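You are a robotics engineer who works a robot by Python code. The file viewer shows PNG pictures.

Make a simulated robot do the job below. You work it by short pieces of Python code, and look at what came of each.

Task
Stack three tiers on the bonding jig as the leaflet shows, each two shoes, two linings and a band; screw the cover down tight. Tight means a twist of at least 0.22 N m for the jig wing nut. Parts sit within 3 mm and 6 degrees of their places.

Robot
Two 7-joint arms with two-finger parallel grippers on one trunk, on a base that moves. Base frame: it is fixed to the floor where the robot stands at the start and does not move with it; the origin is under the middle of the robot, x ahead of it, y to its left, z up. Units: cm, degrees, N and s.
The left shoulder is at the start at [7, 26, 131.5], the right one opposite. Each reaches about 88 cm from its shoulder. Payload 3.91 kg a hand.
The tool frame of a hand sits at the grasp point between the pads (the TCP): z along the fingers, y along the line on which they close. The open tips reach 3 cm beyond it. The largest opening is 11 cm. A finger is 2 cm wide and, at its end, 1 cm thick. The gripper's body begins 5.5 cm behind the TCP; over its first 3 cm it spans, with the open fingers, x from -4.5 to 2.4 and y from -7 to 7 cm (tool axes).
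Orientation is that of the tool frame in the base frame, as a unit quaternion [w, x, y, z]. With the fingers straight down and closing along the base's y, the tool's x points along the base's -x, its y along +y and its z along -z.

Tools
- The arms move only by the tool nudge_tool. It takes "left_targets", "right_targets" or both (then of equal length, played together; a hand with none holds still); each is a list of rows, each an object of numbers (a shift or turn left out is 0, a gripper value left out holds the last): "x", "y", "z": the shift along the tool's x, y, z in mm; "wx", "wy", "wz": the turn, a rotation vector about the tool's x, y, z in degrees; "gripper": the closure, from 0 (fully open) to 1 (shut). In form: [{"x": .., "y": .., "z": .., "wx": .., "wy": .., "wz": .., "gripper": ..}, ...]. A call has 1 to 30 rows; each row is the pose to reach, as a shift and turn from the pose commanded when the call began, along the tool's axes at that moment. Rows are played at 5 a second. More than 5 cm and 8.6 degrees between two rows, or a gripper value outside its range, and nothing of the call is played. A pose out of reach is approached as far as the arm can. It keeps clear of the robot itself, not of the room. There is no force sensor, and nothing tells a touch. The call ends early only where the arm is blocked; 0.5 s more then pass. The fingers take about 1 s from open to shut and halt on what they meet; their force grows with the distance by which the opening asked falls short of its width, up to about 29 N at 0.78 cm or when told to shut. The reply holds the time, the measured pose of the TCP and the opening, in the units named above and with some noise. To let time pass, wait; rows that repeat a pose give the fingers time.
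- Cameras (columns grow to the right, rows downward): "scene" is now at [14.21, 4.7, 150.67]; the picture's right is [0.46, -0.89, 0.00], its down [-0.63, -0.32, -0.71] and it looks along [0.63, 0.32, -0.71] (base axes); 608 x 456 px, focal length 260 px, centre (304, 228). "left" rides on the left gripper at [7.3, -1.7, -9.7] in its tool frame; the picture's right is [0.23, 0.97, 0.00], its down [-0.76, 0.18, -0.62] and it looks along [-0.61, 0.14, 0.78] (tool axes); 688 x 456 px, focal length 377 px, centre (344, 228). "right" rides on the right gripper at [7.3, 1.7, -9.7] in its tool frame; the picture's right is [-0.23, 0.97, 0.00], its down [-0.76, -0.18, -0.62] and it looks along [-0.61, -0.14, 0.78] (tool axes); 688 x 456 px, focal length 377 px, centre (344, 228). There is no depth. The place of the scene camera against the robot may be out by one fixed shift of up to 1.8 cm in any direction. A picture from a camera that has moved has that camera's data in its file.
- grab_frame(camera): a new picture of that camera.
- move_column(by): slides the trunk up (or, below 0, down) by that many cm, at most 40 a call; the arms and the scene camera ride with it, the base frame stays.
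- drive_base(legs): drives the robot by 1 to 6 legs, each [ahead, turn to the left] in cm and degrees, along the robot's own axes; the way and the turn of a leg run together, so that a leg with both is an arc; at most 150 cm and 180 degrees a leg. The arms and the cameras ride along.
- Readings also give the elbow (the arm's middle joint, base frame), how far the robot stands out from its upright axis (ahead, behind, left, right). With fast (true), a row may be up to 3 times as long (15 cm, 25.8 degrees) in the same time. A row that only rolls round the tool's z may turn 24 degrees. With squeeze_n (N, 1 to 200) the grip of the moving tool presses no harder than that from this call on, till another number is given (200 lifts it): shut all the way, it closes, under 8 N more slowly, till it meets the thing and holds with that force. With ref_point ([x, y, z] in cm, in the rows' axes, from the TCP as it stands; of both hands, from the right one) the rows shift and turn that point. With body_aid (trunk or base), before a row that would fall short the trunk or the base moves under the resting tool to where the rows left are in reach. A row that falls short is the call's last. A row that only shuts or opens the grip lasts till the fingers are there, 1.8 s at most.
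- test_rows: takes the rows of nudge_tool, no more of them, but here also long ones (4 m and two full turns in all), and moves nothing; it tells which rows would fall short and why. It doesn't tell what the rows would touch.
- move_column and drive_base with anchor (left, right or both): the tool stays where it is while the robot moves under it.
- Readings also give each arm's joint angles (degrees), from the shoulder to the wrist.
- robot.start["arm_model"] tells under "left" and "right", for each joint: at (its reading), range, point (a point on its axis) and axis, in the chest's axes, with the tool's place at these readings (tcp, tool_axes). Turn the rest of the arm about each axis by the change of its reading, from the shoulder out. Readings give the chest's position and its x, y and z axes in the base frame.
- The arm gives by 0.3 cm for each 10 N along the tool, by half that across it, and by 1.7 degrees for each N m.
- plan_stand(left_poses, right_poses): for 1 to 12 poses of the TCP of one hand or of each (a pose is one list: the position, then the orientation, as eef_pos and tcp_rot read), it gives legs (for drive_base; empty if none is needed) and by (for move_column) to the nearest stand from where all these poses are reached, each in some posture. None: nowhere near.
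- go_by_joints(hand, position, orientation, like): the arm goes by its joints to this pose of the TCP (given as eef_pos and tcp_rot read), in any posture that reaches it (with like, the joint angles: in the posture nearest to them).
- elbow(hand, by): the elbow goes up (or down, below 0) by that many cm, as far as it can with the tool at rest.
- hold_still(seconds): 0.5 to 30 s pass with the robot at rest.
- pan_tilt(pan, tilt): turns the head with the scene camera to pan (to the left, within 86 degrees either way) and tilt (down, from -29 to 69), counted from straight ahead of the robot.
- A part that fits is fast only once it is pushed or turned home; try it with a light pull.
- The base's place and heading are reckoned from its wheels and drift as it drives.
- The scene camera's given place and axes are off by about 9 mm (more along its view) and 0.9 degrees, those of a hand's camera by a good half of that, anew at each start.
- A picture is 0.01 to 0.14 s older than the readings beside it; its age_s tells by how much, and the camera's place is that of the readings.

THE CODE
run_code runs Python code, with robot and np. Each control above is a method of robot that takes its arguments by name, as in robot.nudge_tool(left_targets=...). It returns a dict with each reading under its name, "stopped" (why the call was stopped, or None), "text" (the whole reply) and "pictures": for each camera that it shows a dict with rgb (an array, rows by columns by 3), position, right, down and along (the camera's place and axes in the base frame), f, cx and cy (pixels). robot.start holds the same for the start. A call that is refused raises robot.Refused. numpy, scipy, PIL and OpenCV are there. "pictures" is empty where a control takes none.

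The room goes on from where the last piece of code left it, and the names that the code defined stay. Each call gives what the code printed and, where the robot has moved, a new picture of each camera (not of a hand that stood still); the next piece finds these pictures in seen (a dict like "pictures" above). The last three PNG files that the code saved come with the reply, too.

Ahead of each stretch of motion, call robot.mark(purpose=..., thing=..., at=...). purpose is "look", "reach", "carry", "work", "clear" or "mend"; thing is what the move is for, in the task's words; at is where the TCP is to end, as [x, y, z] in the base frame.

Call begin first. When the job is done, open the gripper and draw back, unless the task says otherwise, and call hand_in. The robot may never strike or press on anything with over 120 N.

Request:
begin()

```text
The code runs in /workdir/runs/start0.
clock: 0.0
left_eef_pos: [39.33, 44.64, 121.17]
left_tcp_rot: [-0.001, 0.0, 1.0, 0.0]
left_finger_gap: 10.99
left_joint angles: [-19.2, 128.3, 21.6, 122.7, -67.0, 28.3, 142.3]
left_elbow: [17.41, 54.89, 153.4]
right_eef_pos: [55.45, -41.94, 120.28]
right_tcp_rot: [0.0, 0.0, 1.0, 0.0]
right_finger_gap: 11.01
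right_joint angles: [125.2, 42.0, -124.5, 84.0, -83.6, 26.1, 125.6]
right_elbow: [32.38, -49.34, 147.08]
trunk travel left (down, up): [-82.5, 11.5]
robot x, y, heading: [-0.15, -0.16, 0.3]
stands out: [60.8, 28.4, 63.4, 57.7]
chest position: [-0.08, -0.12, 131.52]
chest axes: [[1.0, 0.0, -0.0002], [0.0, 1.0, 0.0], [0.0002, 0.0, 1.0]]
head pan, tilt: [27.1, 44.9]
at 0 s; pictures: scene, right, left
```

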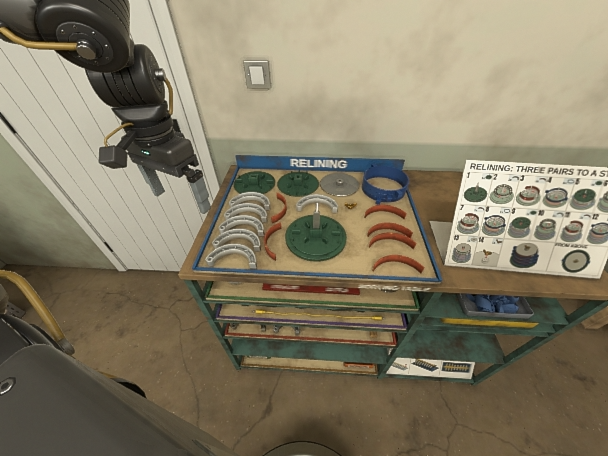

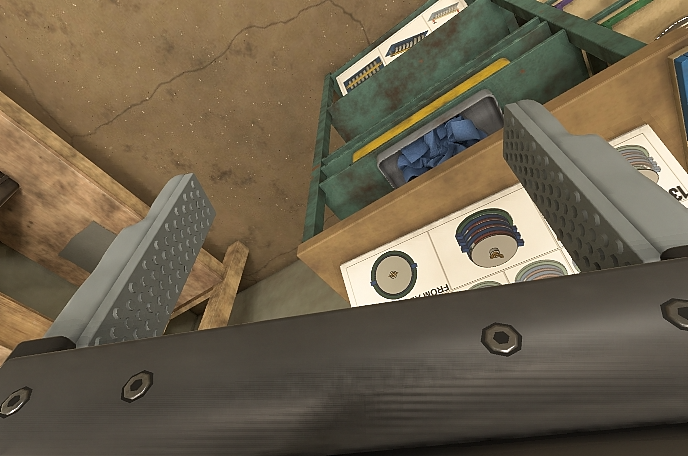

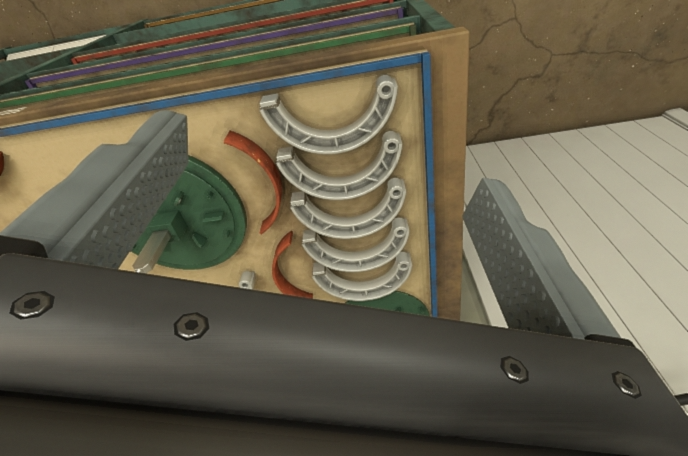

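```python
from PIL import Image
import cv2, json
print(robot.start.keys())
P=robot.start['pictures']
for k,p in P.items():
    print(k,{a:(b if a!='rgb' else b.shape) for a,b in p.items()})
def crop(p,box,s,name):
    im=Image.fromarray(p['rgb'] if isinstance(p,dict) else p).crop(box)
    im=im.resize((int(im.width*s),int(im.height*s)),Image.LANCZOS); im.save(name)
crop(P['scene'],(440,150,608,290),7,'a.png')
crop(P['scene'],(180,145,450,295),5,'b.png')
print(robot.start['arm_model'])
print(robot.start['text'])
```

```text
dict_keys(['stopped', 'text', 'clock', 'left_eef_pos', 'left_tcp_rot', 'left_finger_gap', 'left_joint angles', 'left_elbow', 'right_eef_pos', 'right_tcp_rot', 'right_finger_gap', 'right_joint angles', 'right_elbow', 'trunk travel left (down, up)', 'robot x, y, heading', 'stands out', 'chest position', 'chest axes', 'head pan, tilt', 'pictures', 'arm_model'])
scene {'position': array([ 14.21,   4.7 , 150.67]), 'right': array([ 0.455 , -0.8905,  0.    ]), 'down': array([-0.6292, -0.3215, -0.7077]), 'along': array([ 0.6302,  0.322 , -0.7066]), 'f': 259.9, 'cx': 304.0, 'cy': 228.0, 'age_s': 0.096, 'rgb': (456, 608, 3)}
right {'position': array([ 48.24, -40.27, 130.28]), 'right': array([2.271e-01, 9.739e-01, 9.000e-04]), 'down': array([ 0.7619, -0.1783,  0.6226]), 'along': array([ 0.6065, -0.1407, -0.7825]), 'f': 376.6, 'cx': 344.0, 'cy': 228.0, 'age_s': 0.095, 'rgb': (456, 688, 3)}
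left {'position': array([ 32.04,  43.03, 130.81]), 'right': array([-2.283e-01,  9.736e-01,  5.000e-04]), 'down': array([0.761 , 0.178 , 0.6238]), 'along': array([ 0.6072,  0.1428, -0.7816]), 'f': 376.6, 'cx': 344.0, 'cy': 228.0, 'age_s': 0.088, 'rgb': (456, 688, 3)}
{'left': {'at': [-19.24, 128.27, 21.57, 122.65, -66.98, 28.29, 142.34], 'range': [[-66.0, 170.0], [-23.0, 147.0], [-147.0, 147.0], [2.0, 144.0], [-84.0, 84.0], [-115.0, 115.0], [-172.0, 172.0]], 'point': [[6.98, 18.78, 0.01], [6.98, 26.01, 0.01], [9.3, 34.92, 6.65], [17.72, 55.01, 22.03], [36.34, 42.4, 15.52], [39.25, 44.65, 8.69], [39.25, 44.65, 3.19]], 'axis': [[0.0, -1.0, 0.0], [0.9442, 0.0, -0.3294], [-0.204, -0.7851, -0.5848], [0.1065, 0.576, -0.8105], [-0.6968, -0.5382, -0.4741], [-0.6112, 0.7915, -0.0002], [-0.0003, 0.0, 1.0]], 'slides': [False, False, False, False, False, False, False], 'tcp': [39.26, 44.65, -10.31], 'tool_axes': [[-1.0, -0.0003, -0.0003], [-0.0003, 1.0, 0.0], [0.0003, 0.0, -1.0]]}, 'right': {'at': [125.17, 42.05, -124.46, 83.98, -83.65, 26.14, 125.57], 'range': [[-66.0, 170.0], [-23.0, 147.0], [-147.0, 147.0], [2.0, 144.0], [-84.0, 84.0], [-115.0, 115.0], [-172.0, 172.0]], 'point': [[6.98, -18.78, 0.01], [6.98, -26.02, 0.01], [13.87, -33.62, 4.86], [32.36, -49.46, 15.75], [53.4, -39.23, 14.82], [55.39, -42.0, 7.86], [55.39, -42.0, 2.36]], 'axis': [[0.0, -1.0, 0.0], [0.5761, 0.0, -0.8174], [0.607, -0.6698, 0.4278], [-0.1652, 0.4202, 0.8923], [0.5221, -0.7303, 0.4406], [0.8133, 0.5818, 0.0006], [0.0005, 0.0003, -1.0]], 'slides': [False, False, False, False, False, False, False], 'tcp': [55.4, -42.0, -11.14], 'tool_axes': [[-1.0, -0.0001, -0.0005], [-0.0001, 1.0, 0.0003], [0.0005, 0.0003, -1.0]]}}
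clock: 0.0
left_eef_pos: [39.33, 44.64, 121.17]
left_tcp_rot: [-0.001, 0.0, 1.0, 0.0]
left_finger_gap: 10.99
left_joint angles: [-19.2, 128.3, 21.6, 122.7, -67.0, 28.3, 142.3]
left_elbow: [17.41, 54.89, 153.4]
right_eef_pos: [55.45, -41.94, 120.28]
right_tcp_rot: [0.0, 0.0, 1.0, 0.0]
right_finger_gap: 11.01
right_joint angles: [125.2, 42.0, -124.5, 84.0, -83.6, 26.1, 125.6]
right_elbow: [32.38, -49.34, 147.08]
trunk travel left (down, up): [-82.5, 11.5]
robot x, y, heading: [-0.15, -0.16, 0.3]
stands out: [60.8, 28.4, 63.4, 57.7]
chest position: [-0.08, -0.12, 131.52]
chest axes: [[1.0, 0.0, -0.0002], [0.0, 1.0, 0.0], [0.0002, 0.0, 1.0]]
head pan, tilt: [27.1, 44.9]
at 0 s; pictures: a.png, b.png
```

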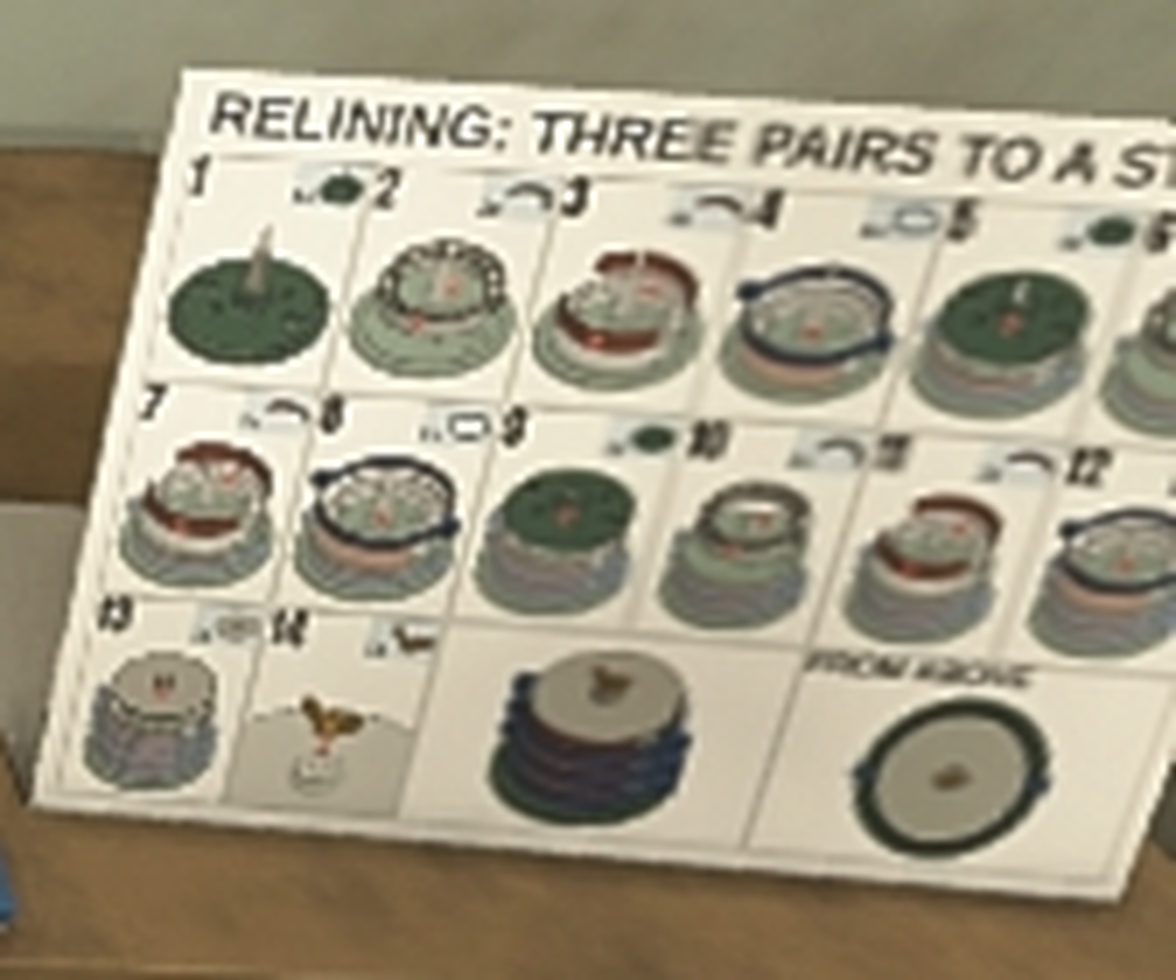

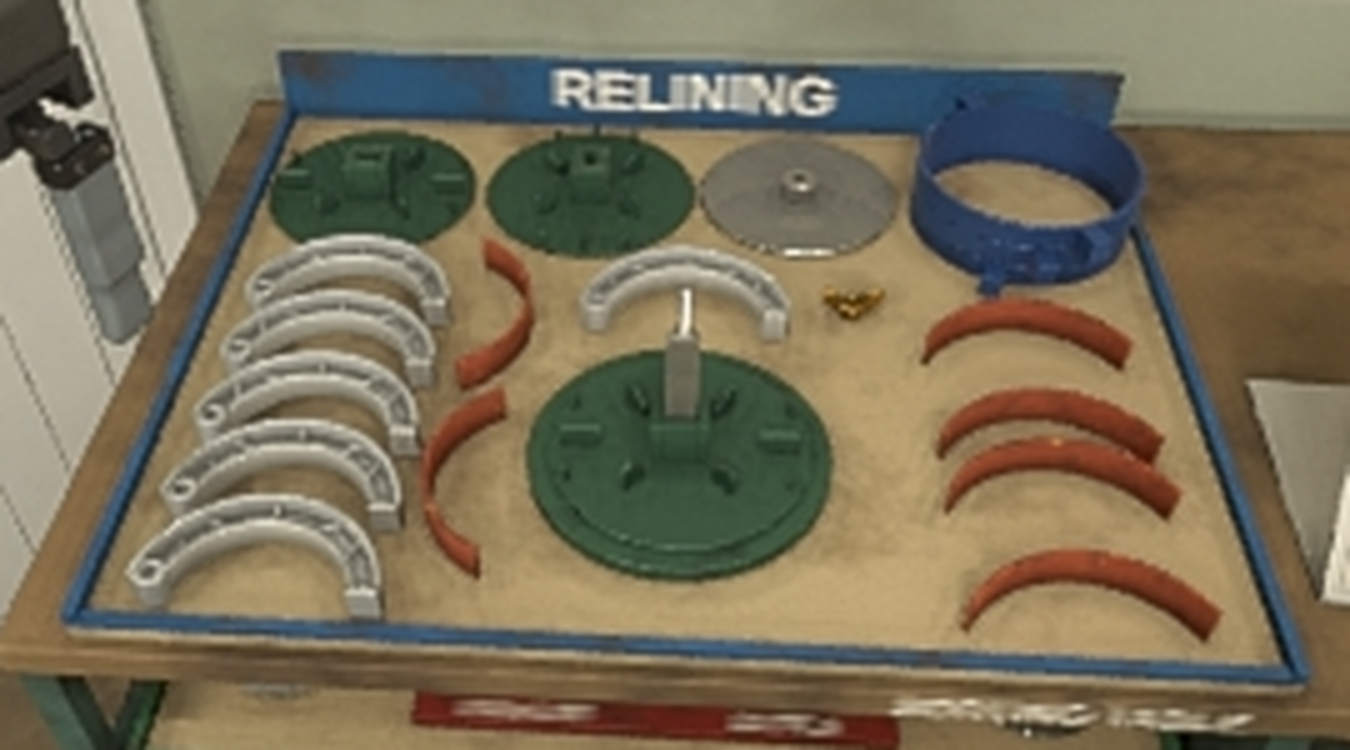

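```python
from scipy.spatial.transform import Rotation as Rot
from scipy.optimize import least_squares
np.set_printoptions(precision=3,suppress=True,linewidth=160)
def ray(p,u,v):
    d=p['along']+p['right']*(u-p['cx'])/p['f']+p['down']*(v-p['cy'])/p['f']
    return d/np.linalg.norm(d)
def onz(p,u,v,z):
    d=ray(p,u,v); return p['position']+d*(z-p['position'][2])/d[2]
def proj(p,X):
    X=np.asarray(X,float)-p['position']
    z=X@p['along']
    return np.stack([p['cx']+p['f']*(X@p['right'])/z,p['cy']+p['f']*(X@p['down'])/z],-1)
def tri(obs):
    A=np.zeros((3,3));b=np.zeros(3)
    for p,u,v in obs:
        d=ray(p,u,v);M=np.eye(3)-np.outer(d,d);A+=M;b+=M@p['position']
    X=np.linalg.solve(A,b)
    return X,[proj(p,X)-[u,v] for p,u,v in obs]
def avg(cam,n=6):
    ps=[robot.grab_frame(camera=cam)['pictures'][cam] for i in range(n)]
    p=dict(ps[-1]); p['rgb']=np.mean([q['rgb'].astype(float) for q in ps],0).round().astype(np.uint8)
    for k in ['position','right','down','along']: p[k]=np.mean([q[k] for q in ps],0)
    return p
S0=avg('scene');L0=avg('left');R0=avg('right')
crop(L0,(130,30,480,330),4,'a.png')
crop(R0,(330,110,688,320),4,'b.png')
crop(S0,(180,145,450,295),5,'c.png')
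print(tri([(S0,193.5,268.5),(L0,427,54)]))
print(tri([(S0,317.5,203),(L0,143,268)]))
print(tri([(S0,209.5,259),(L0,386,89)]))
```

```text
(array([39.96 , 53.864, 88.878]), [array([ 0.444, -0.266]), array([ 0.912, -1.177])])
(array([ 67.289,  27.854, 101.44 ]), [array([-1.373,  4.393]), array([-2.844, 11.791])])
(array([43.663, 50.339, 91.211]), [array([ 0.443, -0.357]), array([ 0.84 , -1.373])])
at 0 s; pictures: a.png, b.png, c.png
```

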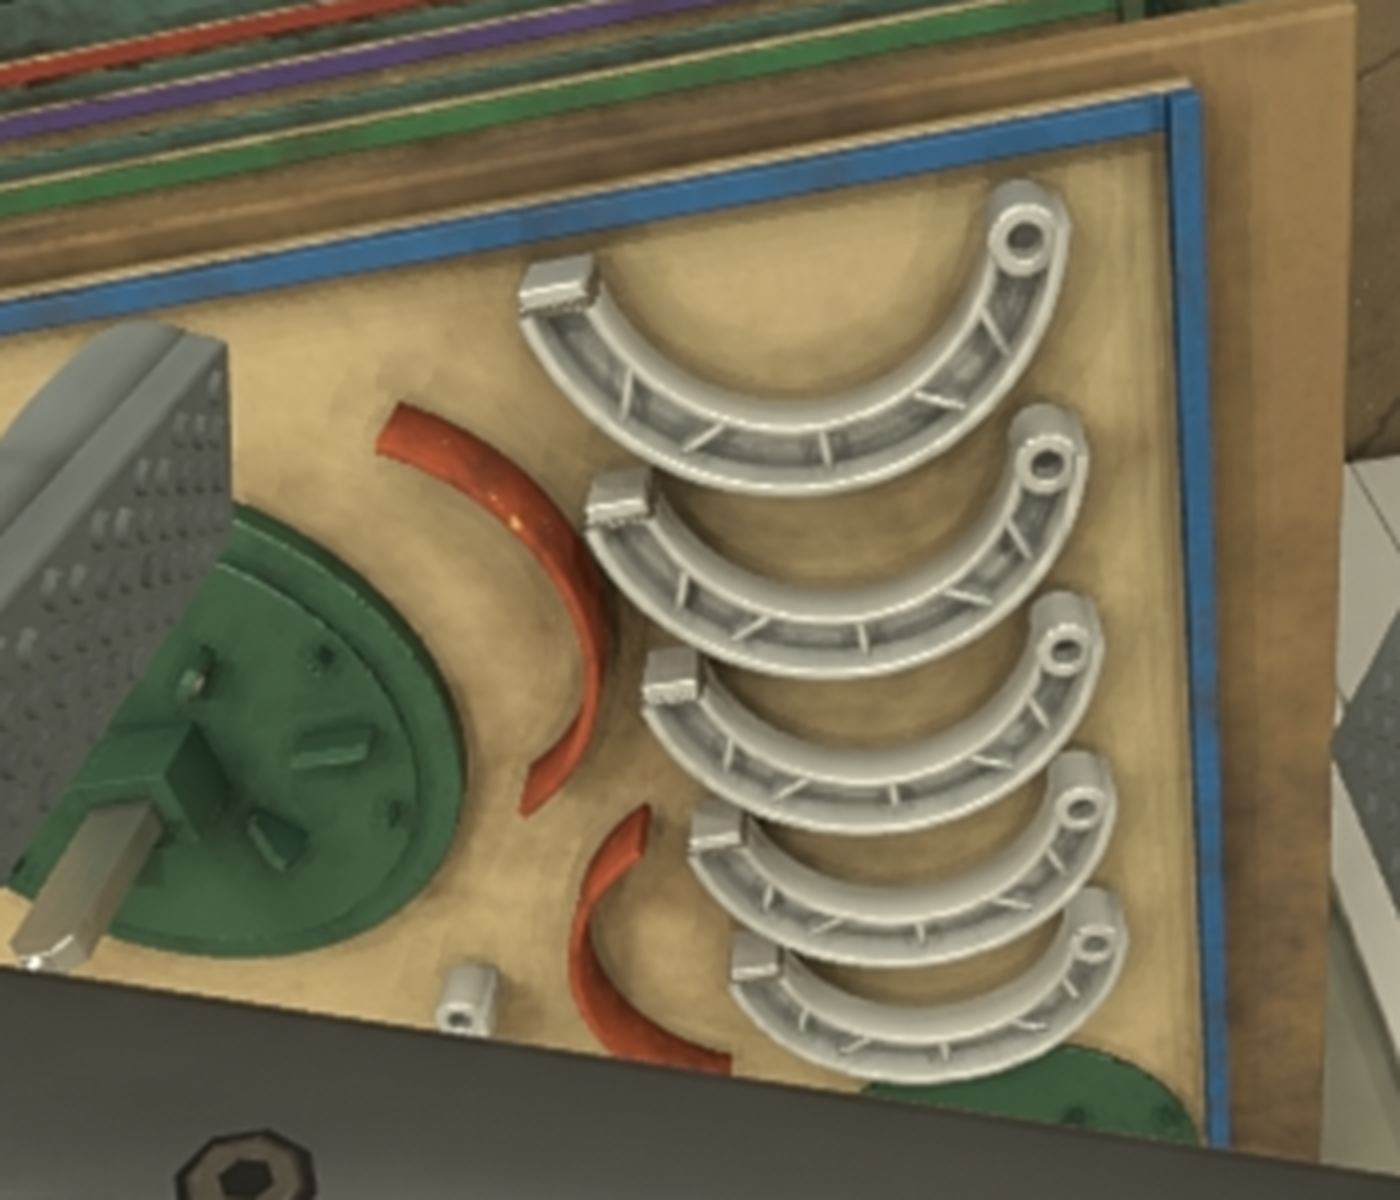

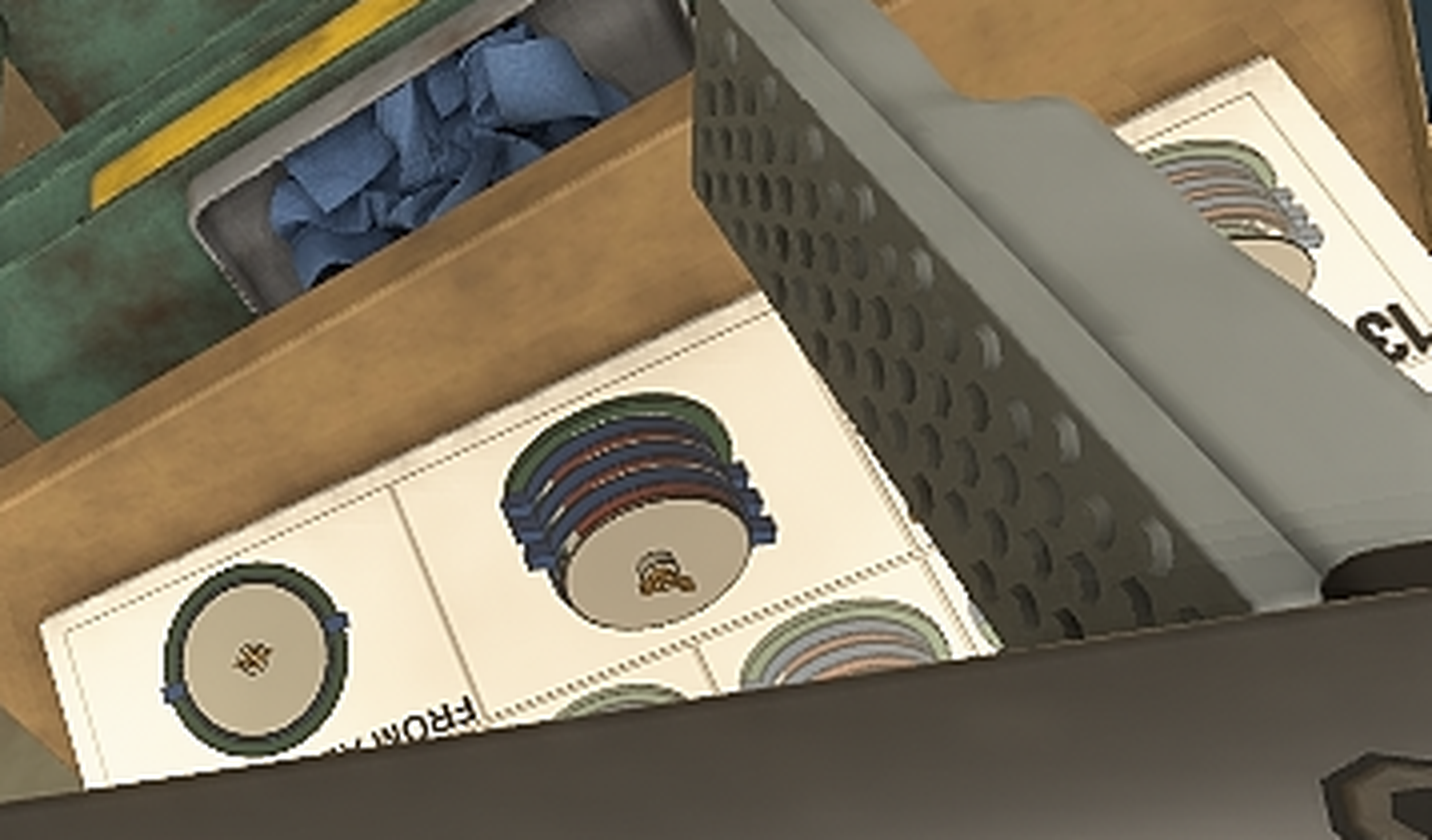

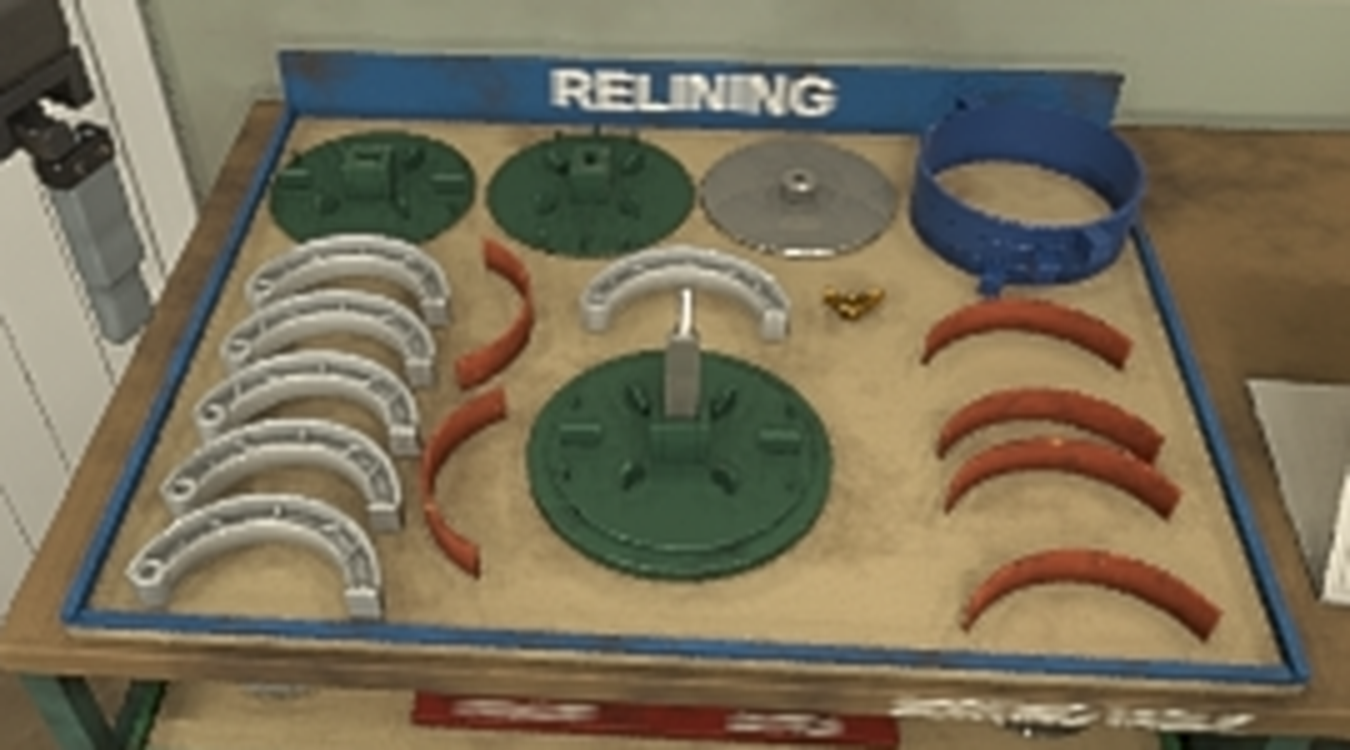

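```python
for nm,(u,v) in dict(FL=(193.5,268.5),FR=(440.5,279.5),BL=(238,167.5),BR=(404,172),jig=(316,238),benchFL=(179,274),benchR=(600,293.5)).items():
    print(nm,onz(S0,u,v,88.9))
def ortho(p,z,c,ang,w,h,s,name=None,grid=None,interp=cv2.INTER_CUBIC):
    # plan view: up = direction ang (deg), right = ang-90; c centre; s px/cm
    a=np.radians(ang);up=np.array([np.cos(a),np.sin(a),0]);rt=np.array([np.sin(a),-np.cos(a),0])
    W,H=int(w*s),int(h*s)
    xs=(np.arange(W)-W/2)/s;ys=-(np.arange(H)-H/2)/s
    X=np.array([c[0],c[1],z])+xs[None,:,None]*rt+ys[:,None,None]*up
    uv=proj(p,X).astype(np.float32)
    im=cv2.remap(p['rgb'],uv[...,0],uv[...,1],interp)
    if grid:
        for i in np.arange(-int(w/2/grid),int(w/2/grid)+1)*grid:
            x=int(round(W/2+i*s));cv2.line(im,(x,0),(x,8),(255,255,0),1);cv2.putText(im,'%g'%i,(x-6,20),0,0.4,(255,255,0),1)
            for j in np.arange(-int(h/2/grid),int(h/2/grid)+1)*grid:
                cv2.circle(im,(x,int(round(H/2-j*s))),1,(255,255,0),-1)
        for j in np.arange(-int(h/2/grid),int(h/2/grid)+1)*grid:
            y=int(round(H/2-j*s));cv2.putText(im,'%g'%j,(2,y+4),0,0.4,(255,255,0),1)
    if name: Image.fromarray(im).save(name)
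    return im
FL=onz(S0,193.5,268.5,88.9);FR=onz(S0,440.5,279.5,88.9)
d=FR-FL;print(np.linalg.norm(d),np.degrees(np.arctan2(d[1],d[0]))+90)
```

```text
FL [39.822 53.89  88.9  ]
FR [ 68.515 -10.574  88.9  ]
BL [89.575 75.717 88.9  ]
BR [119.09   10.122  88.9  ]
jig [66.988 27.302 88.9  ]
benchFL [36.487 56.188 88.9  ]
benchR [ 83.3   -49.271  88.9  ]
70.56091391433958 23.99412981041344
at 0 s; pictures: none, as the robot has not moved
```

```python
ortho(S0,89,(67,27.3),24,90,80,14,'a.png',grid=5);
```

```text
at 0 s; pictures: a.png
```

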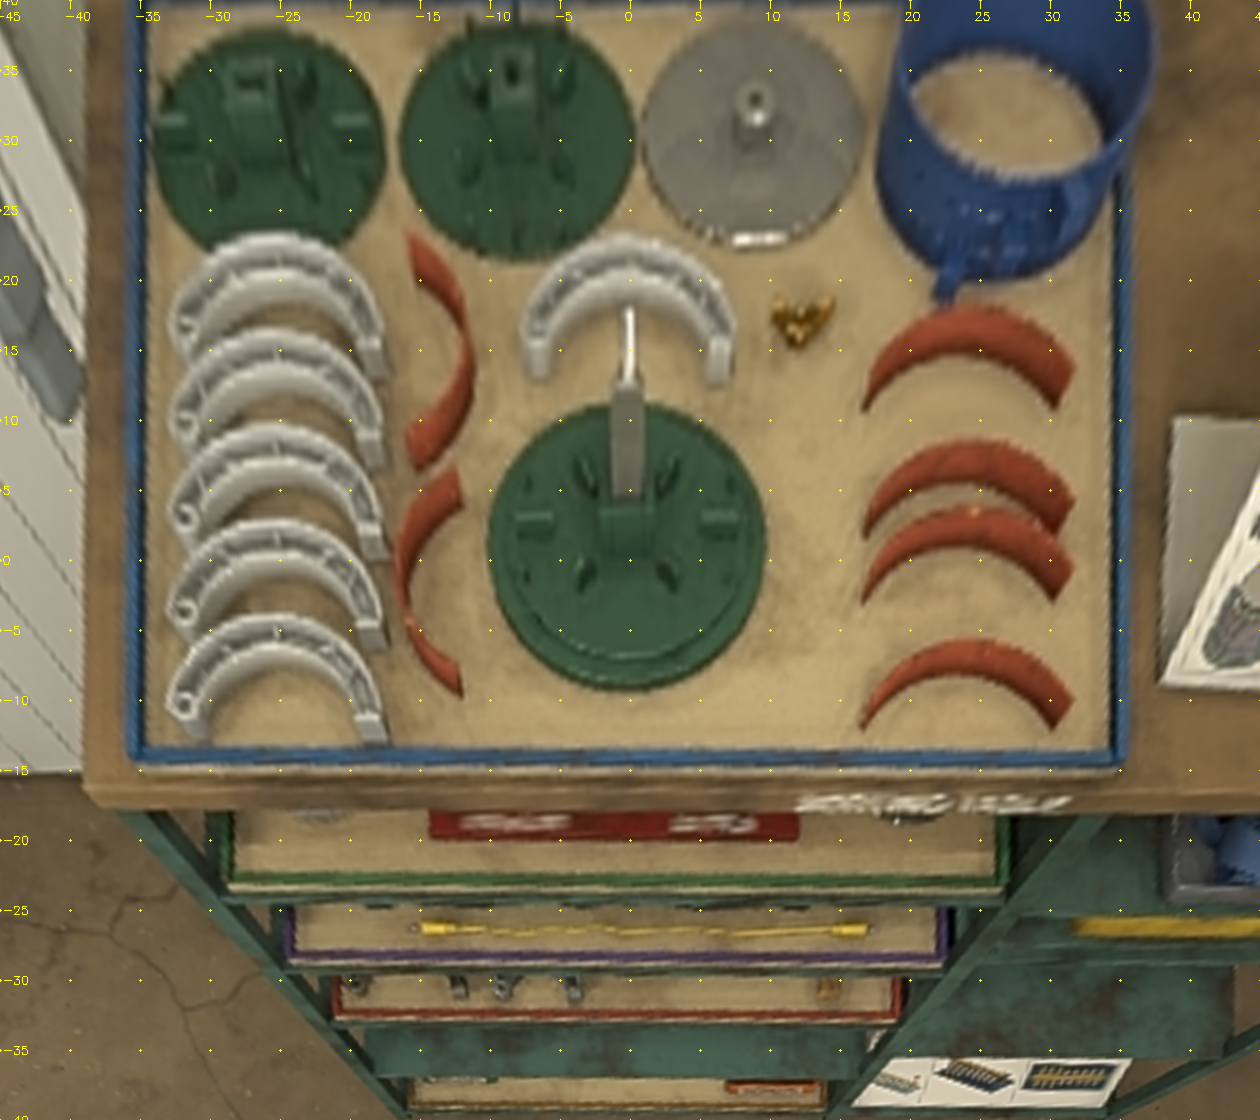

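```python
A=np.radians(24.0)
Rb=np.array([[np.cos(A),-np.sin(A),0],[np.sin(A),np.cos(A),0],[0,0,1]])  # bench axes in base frame
toB=lambda X: np.asarray(X)@Rb
frB=lambda X: np.asarray(X)@Rb.T
a,_=tri([(S0,600,278.5),(R0,340.5,266)]);print(toB(a),_)
b,_=tri([(S0,444.5,265),(R0,647.5,124)]);print(toB(b),_)
# top-left: same lateral coordinate as bottom-left
d=toB(ray(S0,466,160));o=toB(S0['position']);t=(toB(b)[1]-o[1])/d[1];print(o+t*d)
for nm,(u,v,z) in dict(jig=(316,238,88.9),benchFL=(179,274,87.5),benchR=(600,293.5,87.5),legL=(237,367,0),legM=(381,376,0),legR=(476,382,0),wall=(130,270,0),cover=(340,184,89),bands=(385,187,89),p1=(254,183,89),p2=(298,184,89)).items():
    print(nm,toB(onz(S0,u,v,z)))
def Rdown(yaw,tilt=0):
    # fingers down; yaw about vertical (0: tool y along base y); tilt>0 leans the fingers toward -tool x (forward)
    return Rot.from_euler('z',yaw,degrees=True).as_matrix()@Rot.from_euler('y',-tilt,degrees=True).as_matrix()@np.diag([-1.,1,-1])
def quat(R):
    q=Rot.from_matrix(R).as_quat();return [q[3],q[0],q[1],q[2]]
def q2R(q): return Rot.from_quat([q[1],q[2],q[3],q[0]]).as_matrix()
def pose(Xb,yaw,tilt=0): return [float(x) for x in list(frB(Xb))+quat(Rdown(24+yaw,tilt))]
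for tilt in (0,15,25):
    r=robot.plan_stand(left_poses=[pose([102,23,92],0,tilt),pose([102,6,92],0,tilt),pose([73,-2,95],0,tilt)],right_poses=[pose([102,-11,92],0,tilt),pose([95,-28,93],0,tilt),pose([73,-2,95],0,tilt)])
    print(tilt,r['text'])
```

```text
[ 59.669 -80.895  89.726] [array([0.109, 2.198]), array([1.792, 3.54 ])]
[ 62.329 -39.527  89.952] [array([-0.049,  0.912]), array([1.211, 2.   ])]
[ 76.095 -39.527 116.155]
jig [72.301 -2.305 88.9  ]
benchFL [57.122 37.35  87.5  ]
benchR [ 56.991 -80.646  87.5  ]
legL [58.709 36.706  0.   ]
legM [ 58.446 -39.442   0.   ]
legR [ 58.249 -87.852   0.   ]
wall [117.095 127.032   0.   ]
cover [102.496 -11.374  89.   ]
bands [101.409 -29.205  89.   ]
p1 [101.323  23.484  89.   ]
p2 [101.588   5.586  89.   ]
0 legs: None
by: None
15 legs: None
by: None
25 legs: None
by: None
at 0 s; pictures: scene
```

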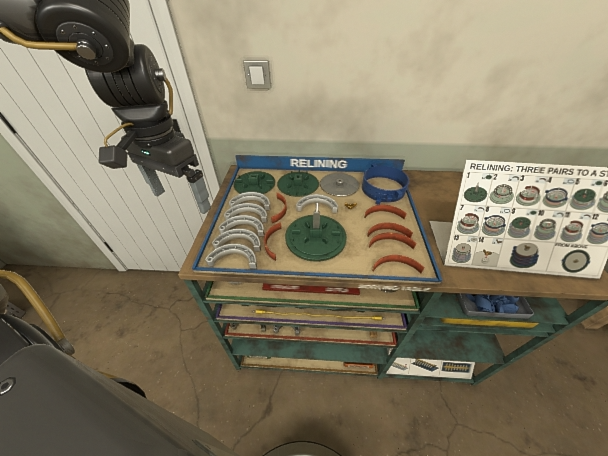

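```python
AM=robot.start['arm_model']
def rodr(ax,th):
    K=np.array([[0,-ax[2],ax[1]],[ax[2],0,-ax[0]],[-ax[1],ax[0],0]]);return np.eye(3)+np.sin(th)*K+(1-np.cos(th))*K@K
KM={}
for h in AM:
    m=AM[h];ax=np.array(m['axis'],float);ax/=np.linalg.norm(ax,axis=1)[:,None]
    KM[h]=dict(at=np.array(m['at']),ax=ax,pt=np.array(m['point']),tcp=np.array(m['tcp']),R=np.array(m['tool_axes']).T,lim=np.array(m['range']))
def fk(h,q,full=False):
    m=KM[h];R=np.eye(3);t=np.zeros(3);pts=[];axs=[]
    for i in range(7):
        pts.append(R@m['pt'][i]+t);axs.append(R@m['ax'][i])
        Ri=rodr(m['ax'][i],np.radians(q[i]-m['at'][i]));ti=m['pt'][i]-Ri@m['pt'][i]
        t=R@ti+t;R=R@Ri
    if full: return R@m['tcp']+t,R@m['R'],np.array(pts),np.array(axs)
    return R@m['tcp']+t,R@m['R']
def ik(h,p,R,q0,it=80,mar=2):
    q=np.array(q0,float);lim=KM[h]['lim']
    for k in range(it):
        pp,RR,pts,axs=fk(h,q,True)
        e=np.r_[p-pp,20*Rot.from_matrix(R@RR.T).as_rotvec()]
        if np.linalg.norm(e)<0.02: break
        J=np.vstack([np.cross(axs,pp-pts).T,20*axs.T])
        w=np.ones(7)
        for _ in range(3):
            Jw=J*w;dq=w*(Jw.T@np.linalg.solve(Jw@Jw.T+1.0*np.eye(6),e))
            bad=((q<=lim[:,0]+mar+1e-6)&(dq<0))|((q>=lim[:,1]-mar-1e-6)&(dq>0))
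            if not bad.any():break
            w[bad]=0
        dq=np.degrees(dq);dq*=min(1,20/(np.abs(dq).max()+1e-9))
        q=np.clip(q+dq,lim[:,0]+mar,lim[:,1]-mar)
    return q,np.linalg.norm(e)
for h in KM:
    print(h,fk(h,np.zeros(7),True)[2],fk(h,np.zeros(7))[0])
    print(fk(h,np.zeros(7),True)[3],fk(h,np.zeros(7))[1])
    best=max((np.linalg.norm(fk(h,[0,0,0,e,0,0,0],True)[2][5]-KM[h]['pt'][1]),e) for e in range(2,60));print(best)
rng=np.random.default_rng(0)
def iks(h,p,R,n=12):
    out=[];lim=KM[h]['lim']
    for k in range(n):
        q,e=ik(h,p,R,KM[h]['at'] if k==0 else rng.uniform(lim[:,0],lim[:,1]))
        if e<0.1: out.append(q)
    return out
for x in (70,74,78,82):
    for dz in (-40,-30,-20):
        print(x,dz,[len(iks('right',np.array([x,-11,dz]),Rdown(0,t),5)) for t in (0,10,20,30)])
```

```text
left [[  6.98   18.78    0.01 ]
 [  6.98   26.01    0.01 ]
 [  6.985  26.014 -11.342]
 [ 10.088  26.009 -37.826]
 [  6.99   26.012 -61.032]
 [  6.991  26.008 -68.789]
 [  6.993  26.006 -74.289]] [  7.     26.004 -87.789]
[[ 0. -1.  0.]
 [ 1.  0.  0.]
 [-0.  0.  1.]
 [-0. -1.  0.]
 [ 1. -0.  0.]
 [-0. -1.  0.]
 [-0.  0.  1.]] [[-1.  0.  0.]
 [ 0.  1. -0.]
 [-0. -0. -1.]]
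(np.float64(69.08065045031543), 10)
right [[  6.98  -18.78    0.01 ]
 [  6.98  -26.02    0.01 ]
 [  6.976 -26.02  -11.337]
 [ 10.082 -26.026 -37.827]
 [  6.98  -26.019 -61.035]
 [  6.985 -26.022 -68.785]
 [  6.985 -26.019 -74.285]] [  6.99  -26.023 -87.785]
[[ 0. -1.  0.]
 [-1.  0. -0.]
 [ 0.  0. -1.]
 [ 0. -1. -0.]
 [-1. -0. -0.]
 [ 0. -1.  0.]
 [ 0. -0. -1.]] [[-1. -0.  0.]
 [-0.  1. -0.]
 [-0. -0. -1.]]
(np.float64(69.07629711051612), 10)
70 -40 [0, 1, 2, 1]
70 -30 [1, 2, 2, 2]
70 -20 [1, 2, 3, 2]
74 -40 [0, 3, 1, 3]
74 -30 [0, 2, 3, 2]
74 -20 [3, 1, 3, 3]
78 -40 [0, 0, 0, 4]
78 -30 [0, 0, 2, 3]
78 -20 [0, 0, 1, 2]
82 -40 [0, 0, 0, 0]
82 -30 [0, 0, 0, 2]
82 -20 [0, 0, 0, 3]
at 0 s; pictures: none, as the robot has not moved
```

```python
rs=[robot.grab_frame(camera='right') for i in range(6)]
print(rs[0]['text'])
for r in rs: print(r.get('right_eef_pos'),r.get('right_tcp_rot'),r['pictures']['right']['position'],r['pictures']['right']['along'],r.get('robot x, y, heading'),r.get('chest position'))
print(np.abs(rs[0]['pictures']['right']['rgb'].astype(int)-rs[1]['pictures']['right']['rgb']).mean())
```

```text
taken
None None [ 48.24 -40.27 130.28] [ 0.607 -0.141 -0.782] None None
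None None [ 48.24 -40.27 130.28] [ 0.607 -0.141 -0.782] None None
None None [ 48.24 -40.27 130.28] [ 0.607 -0.141 -0.782] None None
None None [ 48.24 -40.27 130.28] [ 0.607 -0.141 -0.782] None None
None None [ 48.24 -40.27 130.28] [ 0.607 -0.141 -0.782] None None
None None [ 48.24 -40.27 130.28] [ 0.607 -0.141 -0.782] None None
3.3498657010743913
at 0 s; pictures: none, as the robot has not moved
```

```python
from scipy.spatial.transform import Slerp
ST={'last':robot.start,'cmd':{}, 'grip':{'left':0.0,'right':0.0}}
LOG=[]
def meas(h,r=None):
    r=r or ST['last'];return np.array(r[h+'_eef_pos'],float),q2R(r[h+'_tcp_rot'])
def sync(hs=('left','right')):
    for h in hs: ST['cmd'][h]=meas(h)
sync()
def took(r,show=True):
    ST['last']=r;LOG.append(r)
    if show:
        print('t',r['clock'],'stopped',r['stopped'])
        for h in ('left','right'):
            p,R=meas(h,r);c=ST['cmd'][h]
            print(' ',h,'B',toB(p),'gap',r[h+'_finger_gap'],'err',toB(p-c[0]),np.degrees(toB(Rot.from_matrix(R@c[1].T).as_rotvec())),'q',r[h+'_joint angles'])
        print('  chest',toB(r['chest position']))
    return r
def W(p,R=None,g=None,v=4.0,w=7.5,n=None): return dict(p=None if p is None else np.array(p,float),R=R,g=g,v=v,w=w,n=n)
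def plan(h,wps,smooth=1,start=None):
    # waypoints in the bench frame; returns list of (p,R,g) in the base frame, one per row
    p0,R0=start[:2] if start else ST['cmd'][h];g0=start[2] if start else ST['grip'][h]
    T=[0.];Ps=[p0];Rs=[R0];Gs=[g0]
    for w in wps:
        p=Ps[-1] if w['p'] is None else frB(w['p']);R=Rs[-1] if w['R'] is None else Rb@w['R'];g=Gs[-1] if w['g'] is None else w['g']
        ang=np.degrees(Rot.from_matrix(R@Rs[-1].T).magnitude())
        n=max(np.linalg.norm(p-Ps[-1])/w['v'],ang/w['w'],w['n'] or 0,0.3)
        T.append(T[-1]+n);Ps.append(p);Rs.append(R);Gs.append(g)
    T=np.array(T);Ps=np.array(Ps);sl=Slerp(T,Rot.from_matrix(np.array(Rs)))
    hw=smooth/2+1e-6
    N=int(np.ceil(T[-1]+2*hw-1e-3));out=[]
    for k in range(1,N+1):
        t=-hw+(T[-1]+2*hw)*k/N
        ts=np.clip(t+np.linspace(-hw,hw,9),0,T[-1])
        p=np.array([np.interp(ts,T,Ps[:,i]).mean() for i in range(3)])
        out.append((p,sl(ts).mean().as_matrix(),float(np.interp(ts,T,Gs).mean())))
    return out
def torows(c,seq):
    p0,R0=c;rows=[]
    for p,R,g in seq:
        d=R0.T@(p-p0)*10;w=np.degrees(Rot.from_matrix(R0.T@R).as_rotvec())
        rows.append(dict(x=float(d[0]),y=float(d[1]),z=float(d[2]),wx=float(w[0]),wy=float(w[1]),wz=float(w[2]),gripper=float(np.clip(g,0,1))))
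    return rows
def play(seqs,show=True,**kw):
    n=max(len(s) for s in seqs.values())
    seqs={h:s+[s[-1]]*(n-len(s)) for h,s in seqs.items()}
    k=int(np.ceil(n/30));cuts=np.linspace(0,n,k+1).round().astype(int)
    for a,b in zip(cuts[:-1],cuts[1:]):
        r=robot.nudge_tool(**{h+'_targets':torows(ST['cmd'][h],s[a:b]) for h,s in seqs.items()},**kw)
        for h,s in seqs.items():
            ST['cmd'][h]=s[b-1][:2];ST['grip'][h]=s[b-1][2]
        took(r,show and (b==n or r['stopped']))
        if r['stopped']:
            print(r['text']);raise RuntimeError('stopped')
    return r
def go(h,wps,smooth=1,**kw): return play({h:plan(h,wps,smooth)},**kw)
def test(h,wps):
    seq=plan(h,wps,0);idx=np.unique(np.linspace(0,len(seq)-1,min(30,len(seq))).round().astype(int))
    return robot.test_rows(**{h+'_targets':torows(ST['cmd'][h],[seq[i] for i in idx])})['text']
def mark(purpose,thing,atB): robot.mark(purpose=purpose,thing=thing,at=[float(x) for x in frB(atB)])
def camB(p):
    q=dict(p)
    for k in ('position','right','down','along'): q[k]=toB(p[k])
    return q
crop(S0,(85,90,235,225),8,'a.png')
print(toB(onz(L0,468,31,87.5)),tri([(S0,179.5,273),(L0,468,31)]))
```

```text
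[57.444 37.372 87.5  ] (array([37.295, 57.493, 87.51 ]), [array([-0.061,  0.036]), array([-0.136,  0.154])])
at 0 s; pictures: a.png
```

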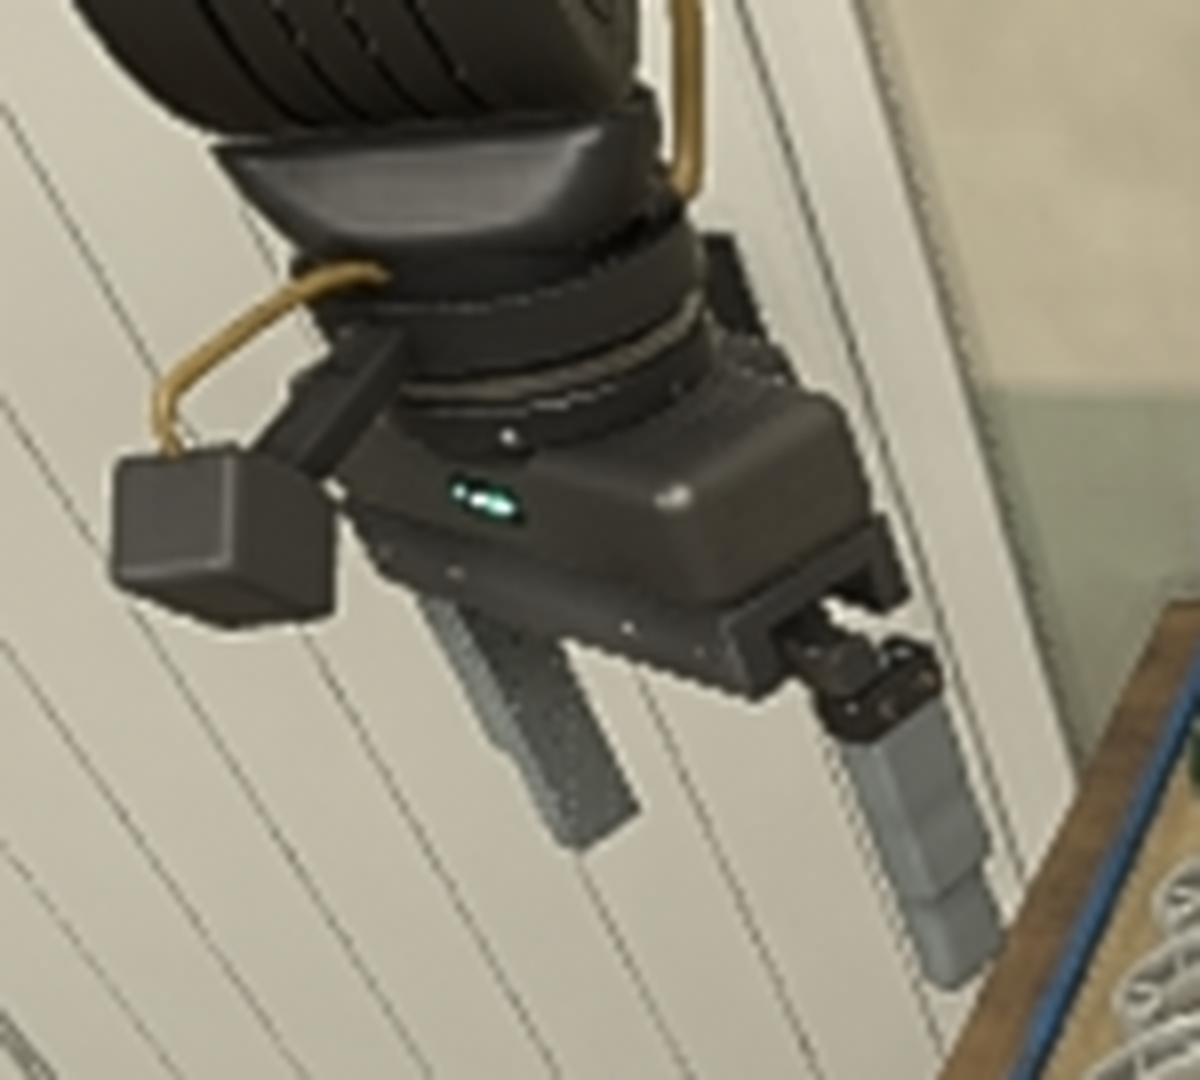

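```python
robot.mark(purpose='look',thing='leaflet',at=[float(x) for x in frB([55.4,-42,120.3])])
r=robot.drive_base(legs=[[0,24]]);ST['last']=r;sync();took(r)
print(r['text'])
# hand camera axes in the tool frame
CAM={'right':dict(t=np.array([7.3,1.7,-9.7]),R=np.array([[-0.2271,0.9739,0],[-0.7619,-0.1783,-0.6226],[-0.6065,-0.1407,0.7825]]).T),
     'left':dict(t=np.array([7.3,-1.7,-9.7]),R=np.array([[0.2271,0.9739,0],[-0.7619,0.1783,-0.6226],[-0.6065,0.1407,0.7825]]).T)}
n=np.array([-0.88,0,0.475]);n/=np.linalg.norm(n)
Rc=np.array([[0,1,0],np.cross(-n,[0,1,0]),-n]).T
Rt=Rot.from_matrix(Rc@CAM['right']['R'].T).as_matrix()
pt=np.array([48.2,-54.2,127.8])-Rt@CAM['right']['t']
print(pt,Rt)
print(test('right',[W(pt,Rt)]))
```

```text
t 2.1 stopped None
  left B [ 39.626  44.5   121.04 ] gap 10.99 err [0. 0. 0.] [0. 0. 0.] q [-19.3, 128.3, 21.6, 122.6, -66.9, 28.3, 142.3]
  right B [ 55.149 -42.211 120.34 ] gap 11.01 err [0. 0. 0.] [0. 0. 0.] q [125.1, 42.0, -124.4, 84.0, -83.7, 26.1, 125.6]
  chest [ -0.037   0.137 131.58 ]
clock: 2.1
left_eef_pos: [18.1, 56.77, 121.04]
left_tcp_rot: [0.0, -0.206, 0.979, -0.001]
left_finger_gap: 10.99
left_joint angles: [-19.3, 128.3, 21.6, 122.6, -66.9, 28.3, 142.3]
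left_elbow: [-5.71, 57.48, 153.3]
right_eef_pos: [67.55, -16.13, 120.34]
right_tcp_rot: [0.0, -0.205, 0.979, 0.0]
right_finger_gap: 11.01
right_joint angles: [125.1, 42.0, -124.4, 84.0, -83.7, 26.1, 125.6]
right_elbow: [49.35, -32.33, 146.94]
trunk travel left (down, up): [-82.5, 11.5]
robot x, y, heading: [-0.22, 0.28, 23.8]
stands out: [60.8, 28.4, 63.5, 57.6]
chest position: [-0.09, 0.11, 131.58]
chest axes: [[0.9158, 0.4017, -0.0001], [-0.4017, 0.9158, -0.0009], [-0.0003, 0.0009, 1.0]]
head pan, tilt: [27.1, 44.9]
[ 58.903 -54.202 121.825] [[-0.896 -0.209  0.393]
 [-0.227  0.974 -0.   ]
 [-0.383 -0.09  -0.92 ]]
every row is in reach
at 2 s; pictures: scene, right, left
```

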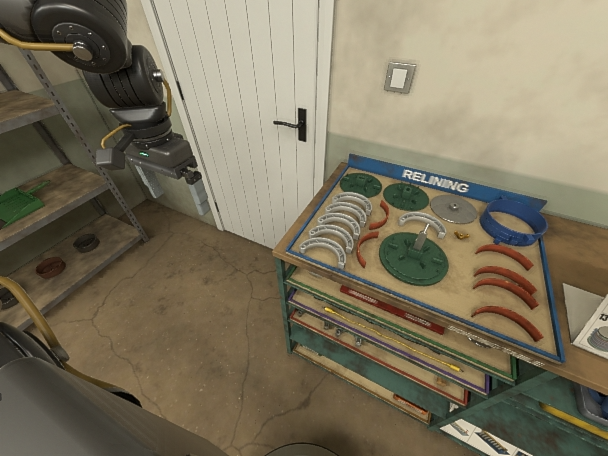

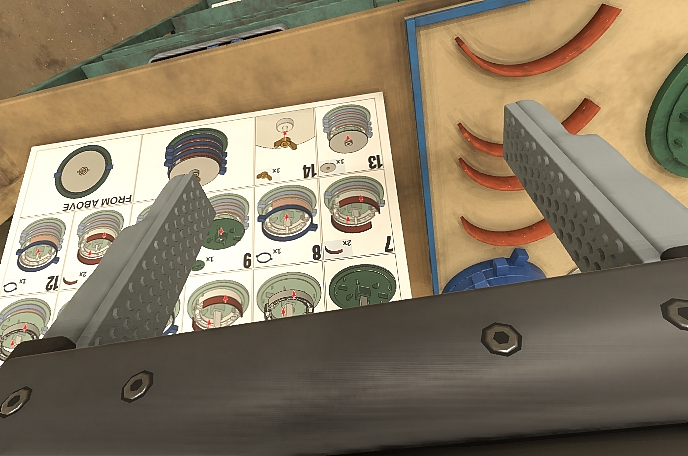

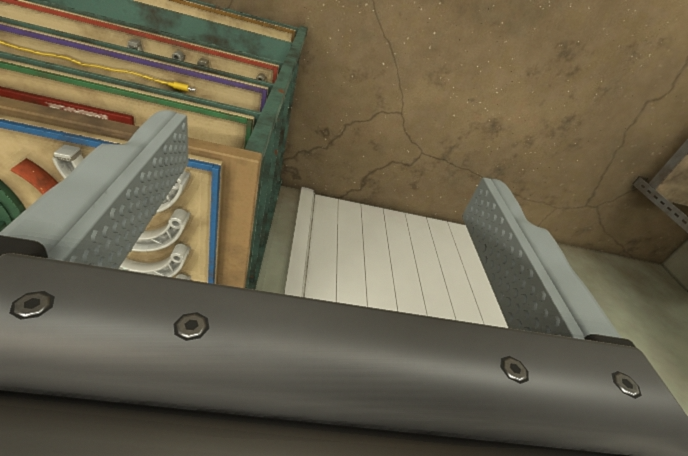

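```python
S1=avg('scene');R1=avg('right');L1=avg('left')
mark('look','leaflet',pt)
go('right',[W(pt,Rt)])
R2=avg('right',10)
def up(p,box,s,name,rot=180):
    im=Image.fromarray(p['rgb']).crop(box);im=im.resize((int(im.width*s),int(im.height*s)),Image.LANCZOS).rotate(rot,expand=True);im.save(name)
up(R2,(270,0,560,240),5,'a.png');up(R2,(0,0,290,240),5,'b.png');up(R1,(190,90,420,330),5,'c.png')
```

```text
t 3.8 stopped None
  left B [ 39.535  44.518 121.22 ] gap 10.99 err [-0.09   0.018  0.18 ] [ 0.112 -0.024 -0.   ] q [-19.4, 128.3, 21.6, 122.6, -66.9, 28.2, 142.4]
  right B [ 58.955 -54.216 121.91 ] gap 11.01 err [ 0.052 -0.014  0.085] [ 0.186  0.28  -0.066] q [130.3, 57.7, -127.6, 81.8, -68.5, 12.5, 100.0]
  chest [ -0.037   0.016 131.48 ]
at 4 s; pictures: scene, right, a.png, b.png, c.png
```

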